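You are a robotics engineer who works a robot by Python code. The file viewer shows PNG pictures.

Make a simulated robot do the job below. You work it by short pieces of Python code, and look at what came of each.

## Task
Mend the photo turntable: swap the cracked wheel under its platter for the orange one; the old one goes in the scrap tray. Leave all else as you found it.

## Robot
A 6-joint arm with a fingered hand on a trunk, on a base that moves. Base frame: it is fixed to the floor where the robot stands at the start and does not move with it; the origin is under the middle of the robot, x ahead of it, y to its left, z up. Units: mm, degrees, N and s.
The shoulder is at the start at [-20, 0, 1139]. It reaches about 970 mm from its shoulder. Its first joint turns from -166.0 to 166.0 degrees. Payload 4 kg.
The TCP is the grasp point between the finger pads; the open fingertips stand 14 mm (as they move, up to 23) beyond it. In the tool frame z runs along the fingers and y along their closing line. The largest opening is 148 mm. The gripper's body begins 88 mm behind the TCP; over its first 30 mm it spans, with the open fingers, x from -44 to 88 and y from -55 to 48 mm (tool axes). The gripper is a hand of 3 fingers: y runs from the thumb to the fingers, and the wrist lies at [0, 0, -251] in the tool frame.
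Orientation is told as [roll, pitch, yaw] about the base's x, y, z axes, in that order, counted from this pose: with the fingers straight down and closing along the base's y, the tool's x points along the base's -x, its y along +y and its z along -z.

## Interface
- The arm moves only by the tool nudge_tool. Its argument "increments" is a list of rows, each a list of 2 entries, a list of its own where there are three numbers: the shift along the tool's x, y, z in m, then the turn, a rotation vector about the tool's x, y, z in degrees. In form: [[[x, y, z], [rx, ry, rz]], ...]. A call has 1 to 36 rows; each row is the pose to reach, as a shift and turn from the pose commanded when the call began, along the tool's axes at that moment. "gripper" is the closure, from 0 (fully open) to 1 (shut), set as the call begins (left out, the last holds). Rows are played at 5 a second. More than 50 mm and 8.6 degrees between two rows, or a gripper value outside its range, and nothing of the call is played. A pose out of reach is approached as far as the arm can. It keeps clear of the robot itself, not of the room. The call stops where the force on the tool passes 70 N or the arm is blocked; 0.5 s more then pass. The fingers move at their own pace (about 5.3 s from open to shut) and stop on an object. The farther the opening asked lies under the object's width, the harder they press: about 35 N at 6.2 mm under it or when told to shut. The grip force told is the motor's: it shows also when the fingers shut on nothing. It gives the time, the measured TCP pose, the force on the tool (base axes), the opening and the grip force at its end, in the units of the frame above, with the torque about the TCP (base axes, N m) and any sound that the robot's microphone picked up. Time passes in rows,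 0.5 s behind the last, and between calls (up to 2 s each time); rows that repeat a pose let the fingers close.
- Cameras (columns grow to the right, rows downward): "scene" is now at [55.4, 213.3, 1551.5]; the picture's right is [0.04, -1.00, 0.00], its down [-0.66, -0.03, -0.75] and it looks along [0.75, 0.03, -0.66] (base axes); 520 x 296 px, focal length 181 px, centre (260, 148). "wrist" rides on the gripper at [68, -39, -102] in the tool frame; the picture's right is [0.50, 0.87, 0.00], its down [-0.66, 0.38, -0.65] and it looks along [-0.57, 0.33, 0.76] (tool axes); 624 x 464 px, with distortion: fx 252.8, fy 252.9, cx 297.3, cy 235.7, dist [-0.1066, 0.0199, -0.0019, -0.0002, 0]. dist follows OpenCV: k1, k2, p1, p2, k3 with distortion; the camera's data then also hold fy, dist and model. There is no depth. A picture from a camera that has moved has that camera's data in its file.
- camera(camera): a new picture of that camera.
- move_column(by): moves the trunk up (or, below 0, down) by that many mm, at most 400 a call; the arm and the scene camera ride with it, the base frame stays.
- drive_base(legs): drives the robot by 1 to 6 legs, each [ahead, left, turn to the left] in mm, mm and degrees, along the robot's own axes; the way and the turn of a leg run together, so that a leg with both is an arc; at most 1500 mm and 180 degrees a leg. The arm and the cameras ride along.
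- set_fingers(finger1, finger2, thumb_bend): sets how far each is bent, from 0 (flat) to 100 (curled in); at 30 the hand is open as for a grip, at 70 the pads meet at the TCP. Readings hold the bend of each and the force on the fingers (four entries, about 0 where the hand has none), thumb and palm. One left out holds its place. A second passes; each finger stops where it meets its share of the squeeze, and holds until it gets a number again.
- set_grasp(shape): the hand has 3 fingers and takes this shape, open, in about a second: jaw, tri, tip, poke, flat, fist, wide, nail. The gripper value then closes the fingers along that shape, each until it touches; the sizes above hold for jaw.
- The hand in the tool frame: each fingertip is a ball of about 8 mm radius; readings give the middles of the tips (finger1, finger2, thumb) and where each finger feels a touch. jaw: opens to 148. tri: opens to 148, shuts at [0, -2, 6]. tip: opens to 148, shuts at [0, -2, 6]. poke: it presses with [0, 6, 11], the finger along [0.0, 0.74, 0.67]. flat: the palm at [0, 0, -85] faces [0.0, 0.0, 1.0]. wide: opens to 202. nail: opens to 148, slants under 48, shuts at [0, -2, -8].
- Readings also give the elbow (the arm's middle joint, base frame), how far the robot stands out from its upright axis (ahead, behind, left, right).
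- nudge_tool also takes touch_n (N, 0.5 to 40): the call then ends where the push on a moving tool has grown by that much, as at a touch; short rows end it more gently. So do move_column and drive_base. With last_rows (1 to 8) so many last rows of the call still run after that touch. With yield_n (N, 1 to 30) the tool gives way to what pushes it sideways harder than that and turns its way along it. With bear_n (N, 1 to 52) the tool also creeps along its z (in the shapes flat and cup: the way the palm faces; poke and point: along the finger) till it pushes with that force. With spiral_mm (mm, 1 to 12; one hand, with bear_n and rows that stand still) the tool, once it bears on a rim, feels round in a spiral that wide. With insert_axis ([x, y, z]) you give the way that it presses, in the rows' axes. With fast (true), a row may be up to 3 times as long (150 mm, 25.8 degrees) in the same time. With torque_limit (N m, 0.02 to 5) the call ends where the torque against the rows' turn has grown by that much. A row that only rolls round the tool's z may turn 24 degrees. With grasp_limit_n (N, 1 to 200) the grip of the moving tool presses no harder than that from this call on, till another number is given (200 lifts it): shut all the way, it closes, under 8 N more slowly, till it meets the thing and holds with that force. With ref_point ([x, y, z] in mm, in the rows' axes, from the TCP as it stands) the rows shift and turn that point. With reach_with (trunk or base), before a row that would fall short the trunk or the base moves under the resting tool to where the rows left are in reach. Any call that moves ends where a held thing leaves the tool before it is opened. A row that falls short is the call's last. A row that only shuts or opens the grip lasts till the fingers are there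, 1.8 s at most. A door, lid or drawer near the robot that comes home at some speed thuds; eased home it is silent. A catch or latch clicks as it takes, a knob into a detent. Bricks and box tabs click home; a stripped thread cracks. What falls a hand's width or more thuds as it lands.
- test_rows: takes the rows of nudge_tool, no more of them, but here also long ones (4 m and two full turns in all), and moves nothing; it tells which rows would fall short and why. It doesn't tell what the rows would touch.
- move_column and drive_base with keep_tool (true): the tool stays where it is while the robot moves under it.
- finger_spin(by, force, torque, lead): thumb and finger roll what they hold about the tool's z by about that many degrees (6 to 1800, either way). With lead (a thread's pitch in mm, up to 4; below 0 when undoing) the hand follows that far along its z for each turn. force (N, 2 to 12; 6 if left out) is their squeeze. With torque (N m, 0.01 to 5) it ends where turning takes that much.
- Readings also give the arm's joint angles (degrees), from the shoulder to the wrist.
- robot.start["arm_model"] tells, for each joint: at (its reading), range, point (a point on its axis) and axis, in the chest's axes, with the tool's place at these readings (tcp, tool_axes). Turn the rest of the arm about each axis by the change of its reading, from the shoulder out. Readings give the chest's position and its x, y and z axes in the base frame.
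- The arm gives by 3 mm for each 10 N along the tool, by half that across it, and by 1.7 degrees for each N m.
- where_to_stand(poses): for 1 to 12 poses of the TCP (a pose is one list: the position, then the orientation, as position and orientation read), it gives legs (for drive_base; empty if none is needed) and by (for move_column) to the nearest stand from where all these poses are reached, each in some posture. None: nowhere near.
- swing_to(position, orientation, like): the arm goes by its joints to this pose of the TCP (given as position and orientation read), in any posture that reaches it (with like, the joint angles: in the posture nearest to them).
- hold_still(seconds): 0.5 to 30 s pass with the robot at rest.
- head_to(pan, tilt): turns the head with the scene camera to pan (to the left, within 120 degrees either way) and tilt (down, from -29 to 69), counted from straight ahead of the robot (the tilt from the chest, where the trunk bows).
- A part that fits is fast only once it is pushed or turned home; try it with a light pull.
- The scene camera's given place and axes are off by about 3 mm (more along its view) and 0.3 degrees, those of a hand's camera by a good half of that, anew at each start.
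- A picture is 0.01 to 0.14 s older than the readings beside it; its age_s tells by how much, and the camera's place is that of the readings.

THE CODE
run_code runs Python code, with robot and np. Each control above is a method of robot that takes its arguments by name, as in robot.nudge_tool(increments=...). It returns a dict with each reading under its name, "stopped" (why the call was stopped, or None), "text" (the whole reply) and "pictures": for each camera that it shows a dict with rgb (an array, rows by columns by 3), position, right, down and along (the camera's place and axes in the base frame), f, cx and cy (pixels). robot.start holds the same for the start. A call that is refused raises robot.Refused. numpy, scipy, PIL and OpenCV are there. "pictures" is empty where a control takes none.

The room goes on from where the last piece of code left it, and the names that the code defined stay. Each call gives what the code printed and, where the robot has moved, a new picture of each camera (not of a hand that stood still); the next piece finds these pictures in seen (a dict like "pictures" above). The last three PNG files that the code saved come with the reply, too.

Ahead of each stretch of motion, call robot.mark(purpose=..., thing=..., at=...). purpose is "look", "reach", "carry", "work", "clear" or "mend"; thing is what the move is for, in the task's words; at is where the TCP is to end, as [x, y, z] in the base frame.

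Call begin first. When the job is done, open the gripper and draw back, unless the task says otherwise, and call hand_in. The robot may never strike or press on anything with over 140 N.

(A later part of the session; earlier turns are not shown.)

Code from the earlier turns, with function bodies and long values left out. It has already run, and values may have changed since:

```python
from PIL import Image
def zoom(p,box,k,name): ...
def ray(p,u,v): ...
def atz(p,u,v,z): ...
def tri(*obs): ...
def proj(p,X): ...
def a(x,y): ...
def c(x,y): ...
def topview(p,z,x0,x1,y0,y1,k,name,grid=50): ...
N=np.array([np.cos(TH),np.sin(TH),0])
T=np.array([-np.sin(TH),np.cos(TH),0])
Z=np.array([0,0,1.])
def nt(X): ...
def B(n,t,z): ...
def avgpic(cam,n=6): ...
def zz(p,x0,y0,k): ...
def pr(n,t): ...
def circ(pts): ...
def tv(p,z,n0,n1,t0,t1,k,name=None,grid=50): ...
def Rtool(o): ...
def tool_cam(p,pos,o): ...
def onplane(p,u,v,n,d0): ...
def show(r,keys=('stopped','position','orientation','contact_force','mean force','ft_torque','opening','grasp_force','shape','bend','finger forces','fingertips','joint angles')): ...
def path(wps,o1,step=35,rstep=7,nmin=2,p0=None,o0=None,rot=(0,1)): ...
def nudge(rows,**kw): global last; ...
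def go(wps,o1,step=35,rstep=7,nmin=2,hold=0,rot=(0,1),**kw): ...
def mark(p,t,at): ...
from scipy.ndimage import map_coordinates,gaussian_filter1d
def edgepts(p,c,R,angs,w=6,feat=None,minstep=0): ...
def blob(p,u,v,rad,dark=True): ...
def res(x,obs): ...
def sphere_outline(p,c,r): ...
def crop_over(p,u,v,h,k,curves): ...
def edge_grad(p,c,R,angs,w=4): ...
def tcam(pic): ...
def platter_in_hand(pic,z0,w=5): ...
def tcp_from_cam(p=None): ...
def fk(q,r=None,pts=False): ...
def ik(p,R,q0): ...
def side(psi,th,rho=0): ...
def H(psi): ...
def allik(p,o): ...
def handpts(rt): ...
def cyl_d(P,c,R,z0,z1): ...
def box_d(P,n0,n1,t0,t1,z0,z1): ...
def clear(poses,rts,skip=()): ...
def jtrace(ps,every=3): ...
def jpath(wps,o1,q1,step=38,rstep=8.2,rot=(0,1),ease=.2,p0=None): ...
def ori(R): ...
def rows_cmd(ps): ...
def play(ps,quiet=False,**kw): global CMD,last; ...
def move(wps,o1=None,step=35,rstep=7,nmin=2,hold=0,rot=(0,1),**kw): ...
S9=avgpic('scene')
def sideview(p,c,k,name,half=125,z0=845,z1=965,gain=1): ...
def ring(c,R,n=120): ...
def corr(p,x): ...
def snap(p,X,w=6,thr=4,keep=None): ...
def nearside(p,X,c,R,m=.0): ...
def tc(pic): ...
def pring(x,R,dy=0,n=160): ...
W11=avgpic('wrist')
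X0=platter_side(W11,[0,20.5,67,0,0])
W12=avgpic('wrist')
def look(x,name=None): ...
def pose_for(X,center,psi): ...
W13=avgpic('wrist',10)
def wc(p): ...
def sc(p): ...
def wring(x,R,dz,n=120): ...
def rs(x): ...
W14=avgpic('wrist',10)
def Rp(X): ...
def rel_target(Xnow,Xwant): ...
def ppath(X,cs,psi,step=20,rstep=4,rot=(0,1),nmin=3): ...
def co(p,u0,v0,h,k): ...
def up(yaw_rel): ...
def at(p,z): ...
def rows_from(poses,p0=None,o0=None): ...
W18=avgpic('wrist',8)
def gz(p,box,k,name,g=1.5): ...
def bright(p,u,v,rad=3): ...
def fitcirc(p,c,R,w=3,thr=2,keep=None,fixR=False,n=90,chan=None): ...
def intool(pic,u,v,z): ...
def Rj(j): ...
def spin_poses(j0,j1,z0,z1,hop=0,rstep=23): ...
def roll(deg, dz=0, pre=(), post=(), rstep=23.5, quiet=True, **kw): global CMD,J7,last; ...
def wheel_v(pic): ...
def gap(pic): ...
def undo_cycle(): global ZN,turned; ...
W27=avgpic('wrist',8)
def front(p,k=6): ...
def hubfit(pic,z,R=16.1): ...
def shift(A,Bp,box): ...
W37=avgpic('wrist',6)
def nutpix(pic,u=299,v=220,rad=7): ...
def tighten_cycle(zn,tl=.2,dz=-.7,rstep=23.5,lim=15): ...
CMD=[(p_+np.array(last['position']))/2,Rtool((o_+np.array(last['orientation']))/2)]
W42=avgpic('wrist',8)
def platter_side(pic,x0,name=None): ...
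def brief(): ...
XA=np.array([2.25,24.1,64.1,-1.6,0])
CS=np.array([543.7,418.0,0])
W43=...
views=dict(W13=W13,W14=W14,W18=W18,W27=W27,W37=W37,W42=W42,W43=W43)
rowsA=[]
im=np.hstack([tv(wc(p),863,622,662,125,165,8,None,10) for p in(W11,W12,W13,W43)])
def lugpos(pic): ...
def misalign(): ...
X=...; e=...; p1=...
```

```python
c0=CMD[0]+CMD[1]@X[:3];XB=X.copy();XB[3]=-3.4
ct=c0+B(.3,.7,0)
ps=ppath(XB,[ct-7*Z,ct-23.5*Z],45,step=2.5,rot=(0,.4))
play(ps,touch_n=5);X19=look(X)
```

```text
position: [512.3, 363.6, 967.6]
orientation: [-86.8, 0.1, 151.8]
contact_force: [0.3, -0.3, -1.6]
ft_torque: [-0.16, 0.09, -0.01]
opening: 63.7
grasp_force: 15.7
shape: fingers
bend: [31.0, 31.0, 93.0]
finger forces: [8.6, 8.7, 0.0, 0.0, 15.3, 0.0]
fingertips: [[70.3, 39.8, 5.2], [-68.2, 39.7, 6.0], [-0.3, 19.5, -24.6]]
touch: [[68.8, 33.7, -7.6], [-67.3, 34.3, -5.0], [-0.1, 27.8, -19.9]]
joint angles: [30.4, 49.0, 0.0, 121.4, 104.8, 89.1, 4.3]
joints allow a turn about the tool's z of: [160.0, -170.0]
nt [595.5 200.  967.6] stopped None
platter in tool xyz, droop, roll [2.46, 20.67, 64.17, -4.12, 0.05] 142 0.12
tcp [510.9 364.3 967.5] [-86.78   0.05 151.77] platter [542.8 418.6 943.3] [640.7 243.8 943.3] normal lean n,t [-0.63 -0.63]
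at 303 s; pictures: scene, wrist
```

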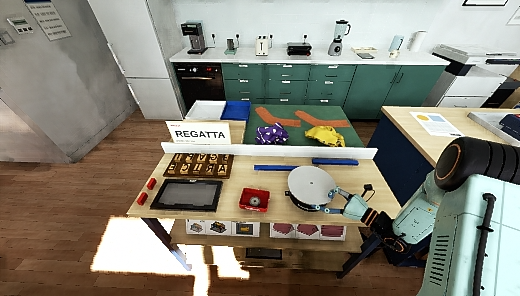

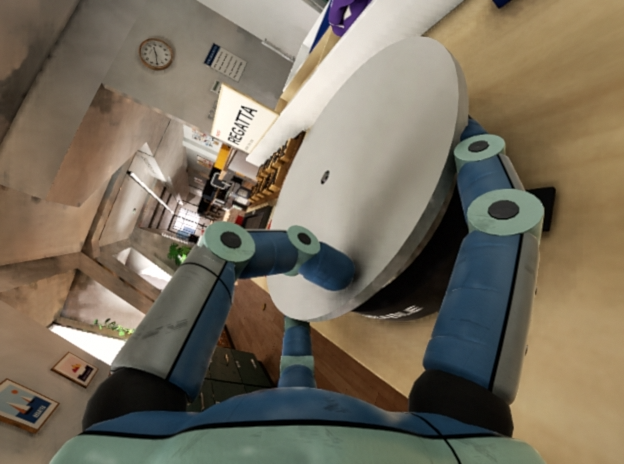

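```python
mark('clear','platter',CMD[0]-50*H(45)-3*Z)
last=robot.set_fingers(finger1=31,finger2=31,thumb_bend=74);show(last)
move([CMD[0]-4.5*Z-2*H(45)],side(45,1.5,0),step=3,quiet=True);print(last['finger forces'],last['contact_force'])
X20=look([2,19,66,-1.5,0]);W44=avgpic('wrist',8)
Image.fromarray(np.hstack([crop_over(p,*proj(tc(p),X[:3])[0],18,14,[]) for p,X in[(W11,X0),(W44,X20)]])).save('a.png')
```

```text
position: [512.4, 363.7, 967.2]
orientation: [-86.8, 0.2, 151.8]
contact_force: [-0.6, 0.8, -0.3]
mean force: [-0.3, -0.11, -0.82]
ft_torque: [0.0, 0.05, 0.0]
opening: 66.9
grasp_force: 0.1
shape: fingers
bend: [31.0, 31.0, 74.0]
finger forces: [0.0, 0.3, 0.0, 0.0, 0.0, 0.0]
fingertips: [[70.3, 41.5, 4.4], [-68.2, 39.7, 6.0], [0.2, -1.6, 3.0]]
joint angles: [30.4, 49.2, 0.0, 121.3, 104.8, 89.3, 4.2]
nt [595.7 200.1 967.2] stopped None
[0.1, 0.1, 0.0, 0.0, 0.0, 0.0] [0.8, 0.1, 0.5]
platter in tool xyz, droop, roll [2.49, 18.18, 64.4, -1.66, 0.29] 145 0.11
tcp [511.1 362.7 962.3] [-88.3    0.11 151.7 ] platter [543.6 417.7 942.2] [641.1 242.8 942.2] normal lean n,t [ 0.16 -0.1 ]
at 305 s; pictures: scene, wrist, a.png
```

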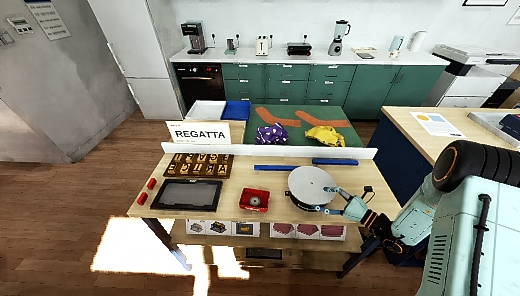

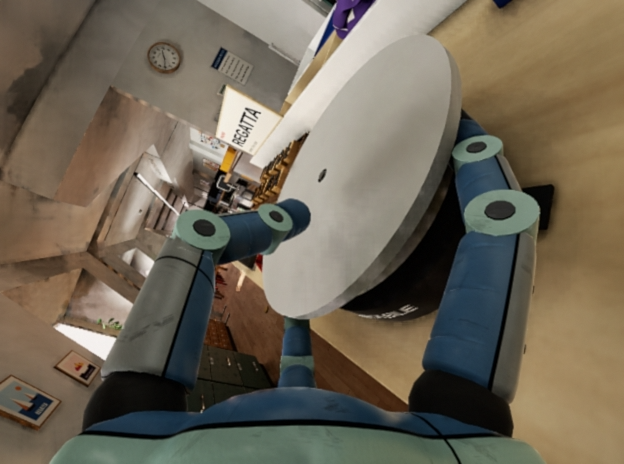

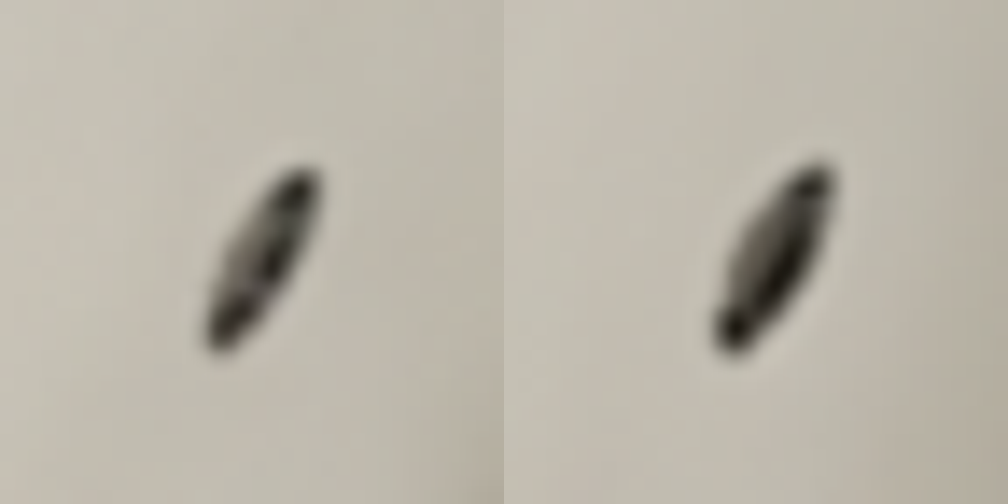

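```python
p0=CMD[0].copy();pe=p0-105*H(45)+105*Z
mark('clear','platter',pe)
move([p0-25*H(45),p0-52*H(45),p0-72*H(45)+18*Z],step=18,quiet=True)
move([pe],side(45,15,0),step=12,gripper=0.0)
SE=avgpic('scene',10)
Image.fromarray(np.vstack([tv(p,860,490,920,-170,1100,1.15,None,0) for p in(S9,SE)])).save('a.png')
WE=avgpic('wrist');q=wc(WE);Image.fromarray(crop_over(q,*proj(q,CS+941.8*Z)[0],130,3,[proj(q,ring(CS+941.8*Z,100.8))])).save('b.png')
```

```text
position: [460.7, 267.9, 1065.3]
orientation: [-74.9, 0.0, 151.7]
contact_force: [0.2, -0.5, 1.1]
ft_torque: [-0.02, -0.02, 0.03]
opening: 146.9
grasp_force: 0.2
shape: tip
bend: [30.0, 30.0, 30.0]
finger forces: [0.0, 0.0, 0.1, 0.0, 0.0, 0.0]
fingertips: [[71.6, 40.7, 6.0], [-71.6, 41.2, 5.8], [-0.1, -82.1, 5.3]]
joint angles: [46.6, 25.7, 0.0, 129.3, 85.3, 80.9, 20.5]
joints allow a turn about the tool's z of: [150.0, -190.0]
nt [ 518.5  123.3 1065.3] stopped None
at 309 s; pictures: scene, wrist, a.png, b.png
```

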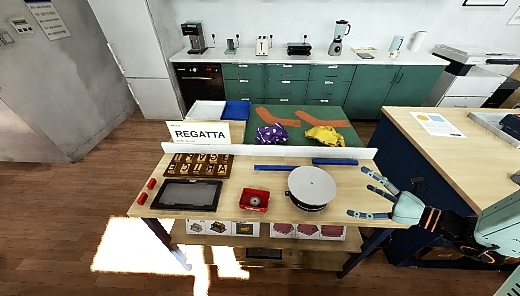

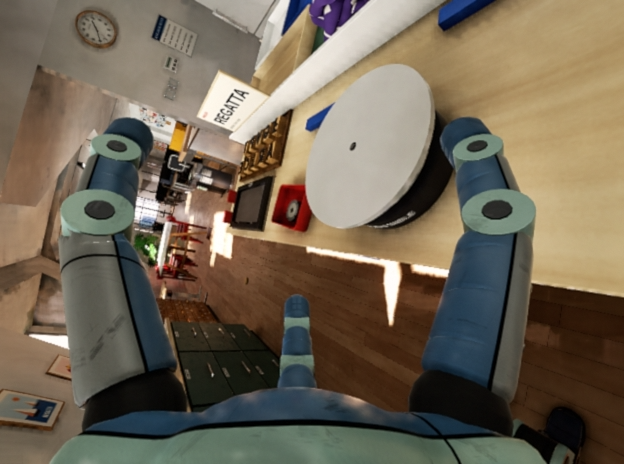

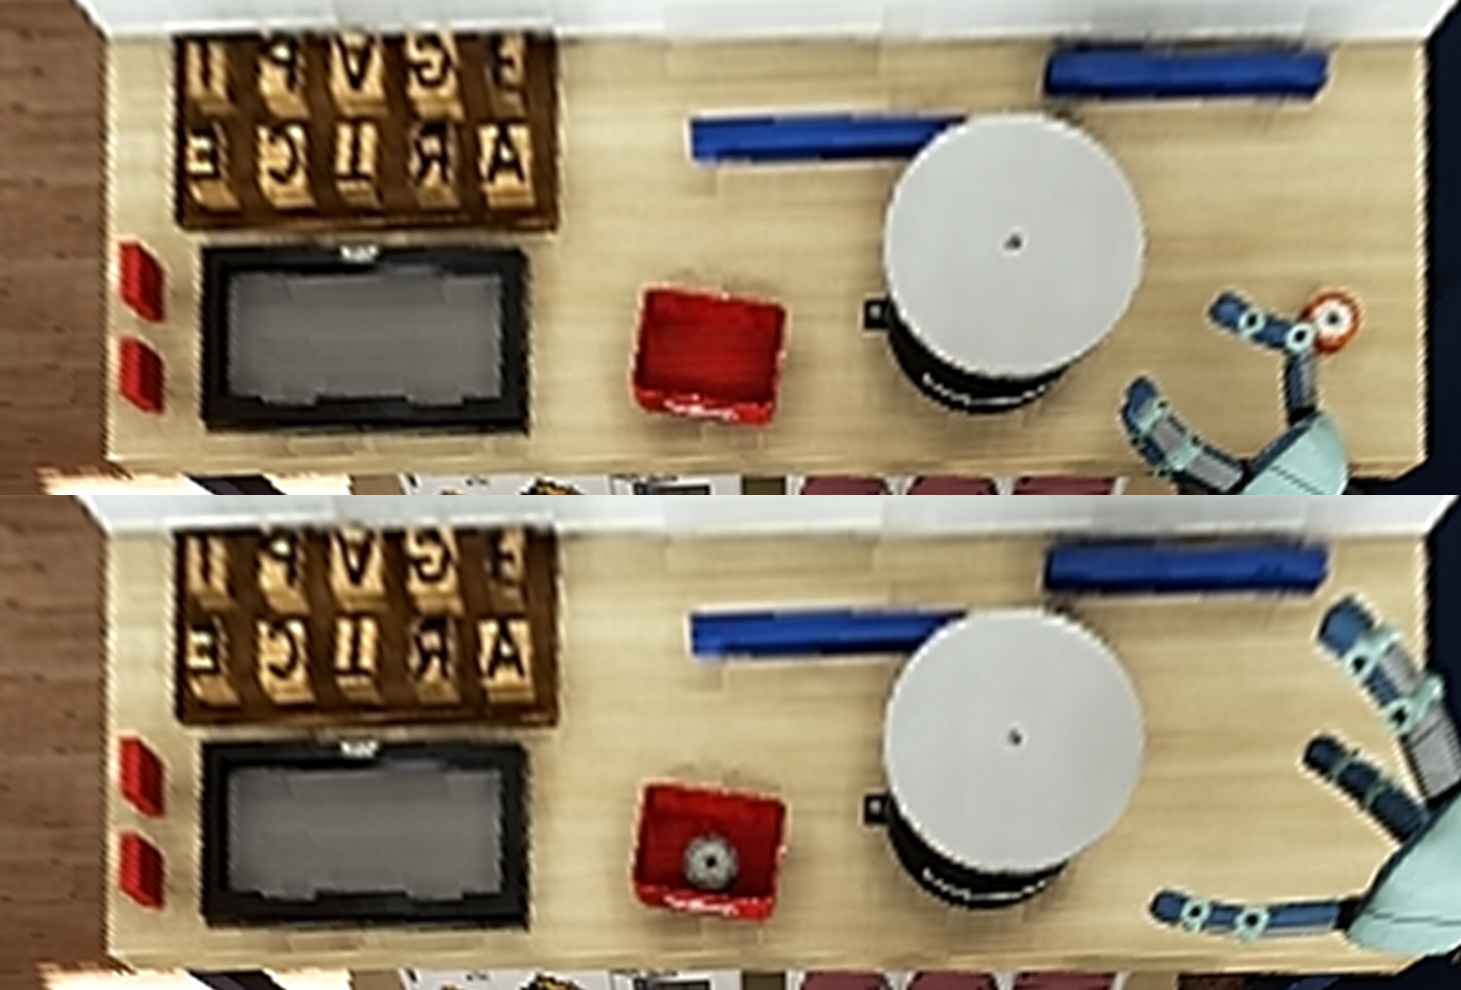

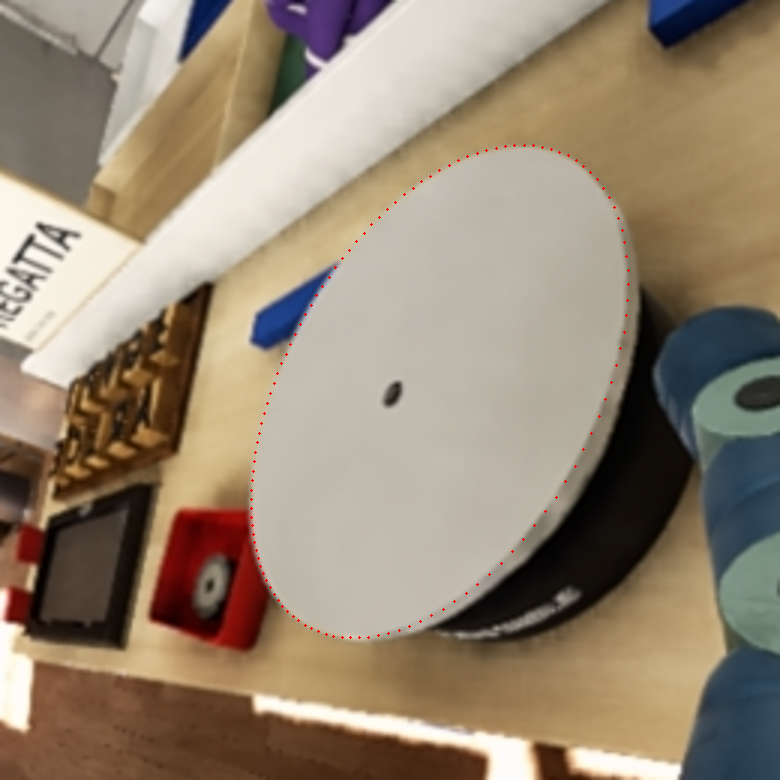

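Request:
hand_in()

```text
Handed in.
```

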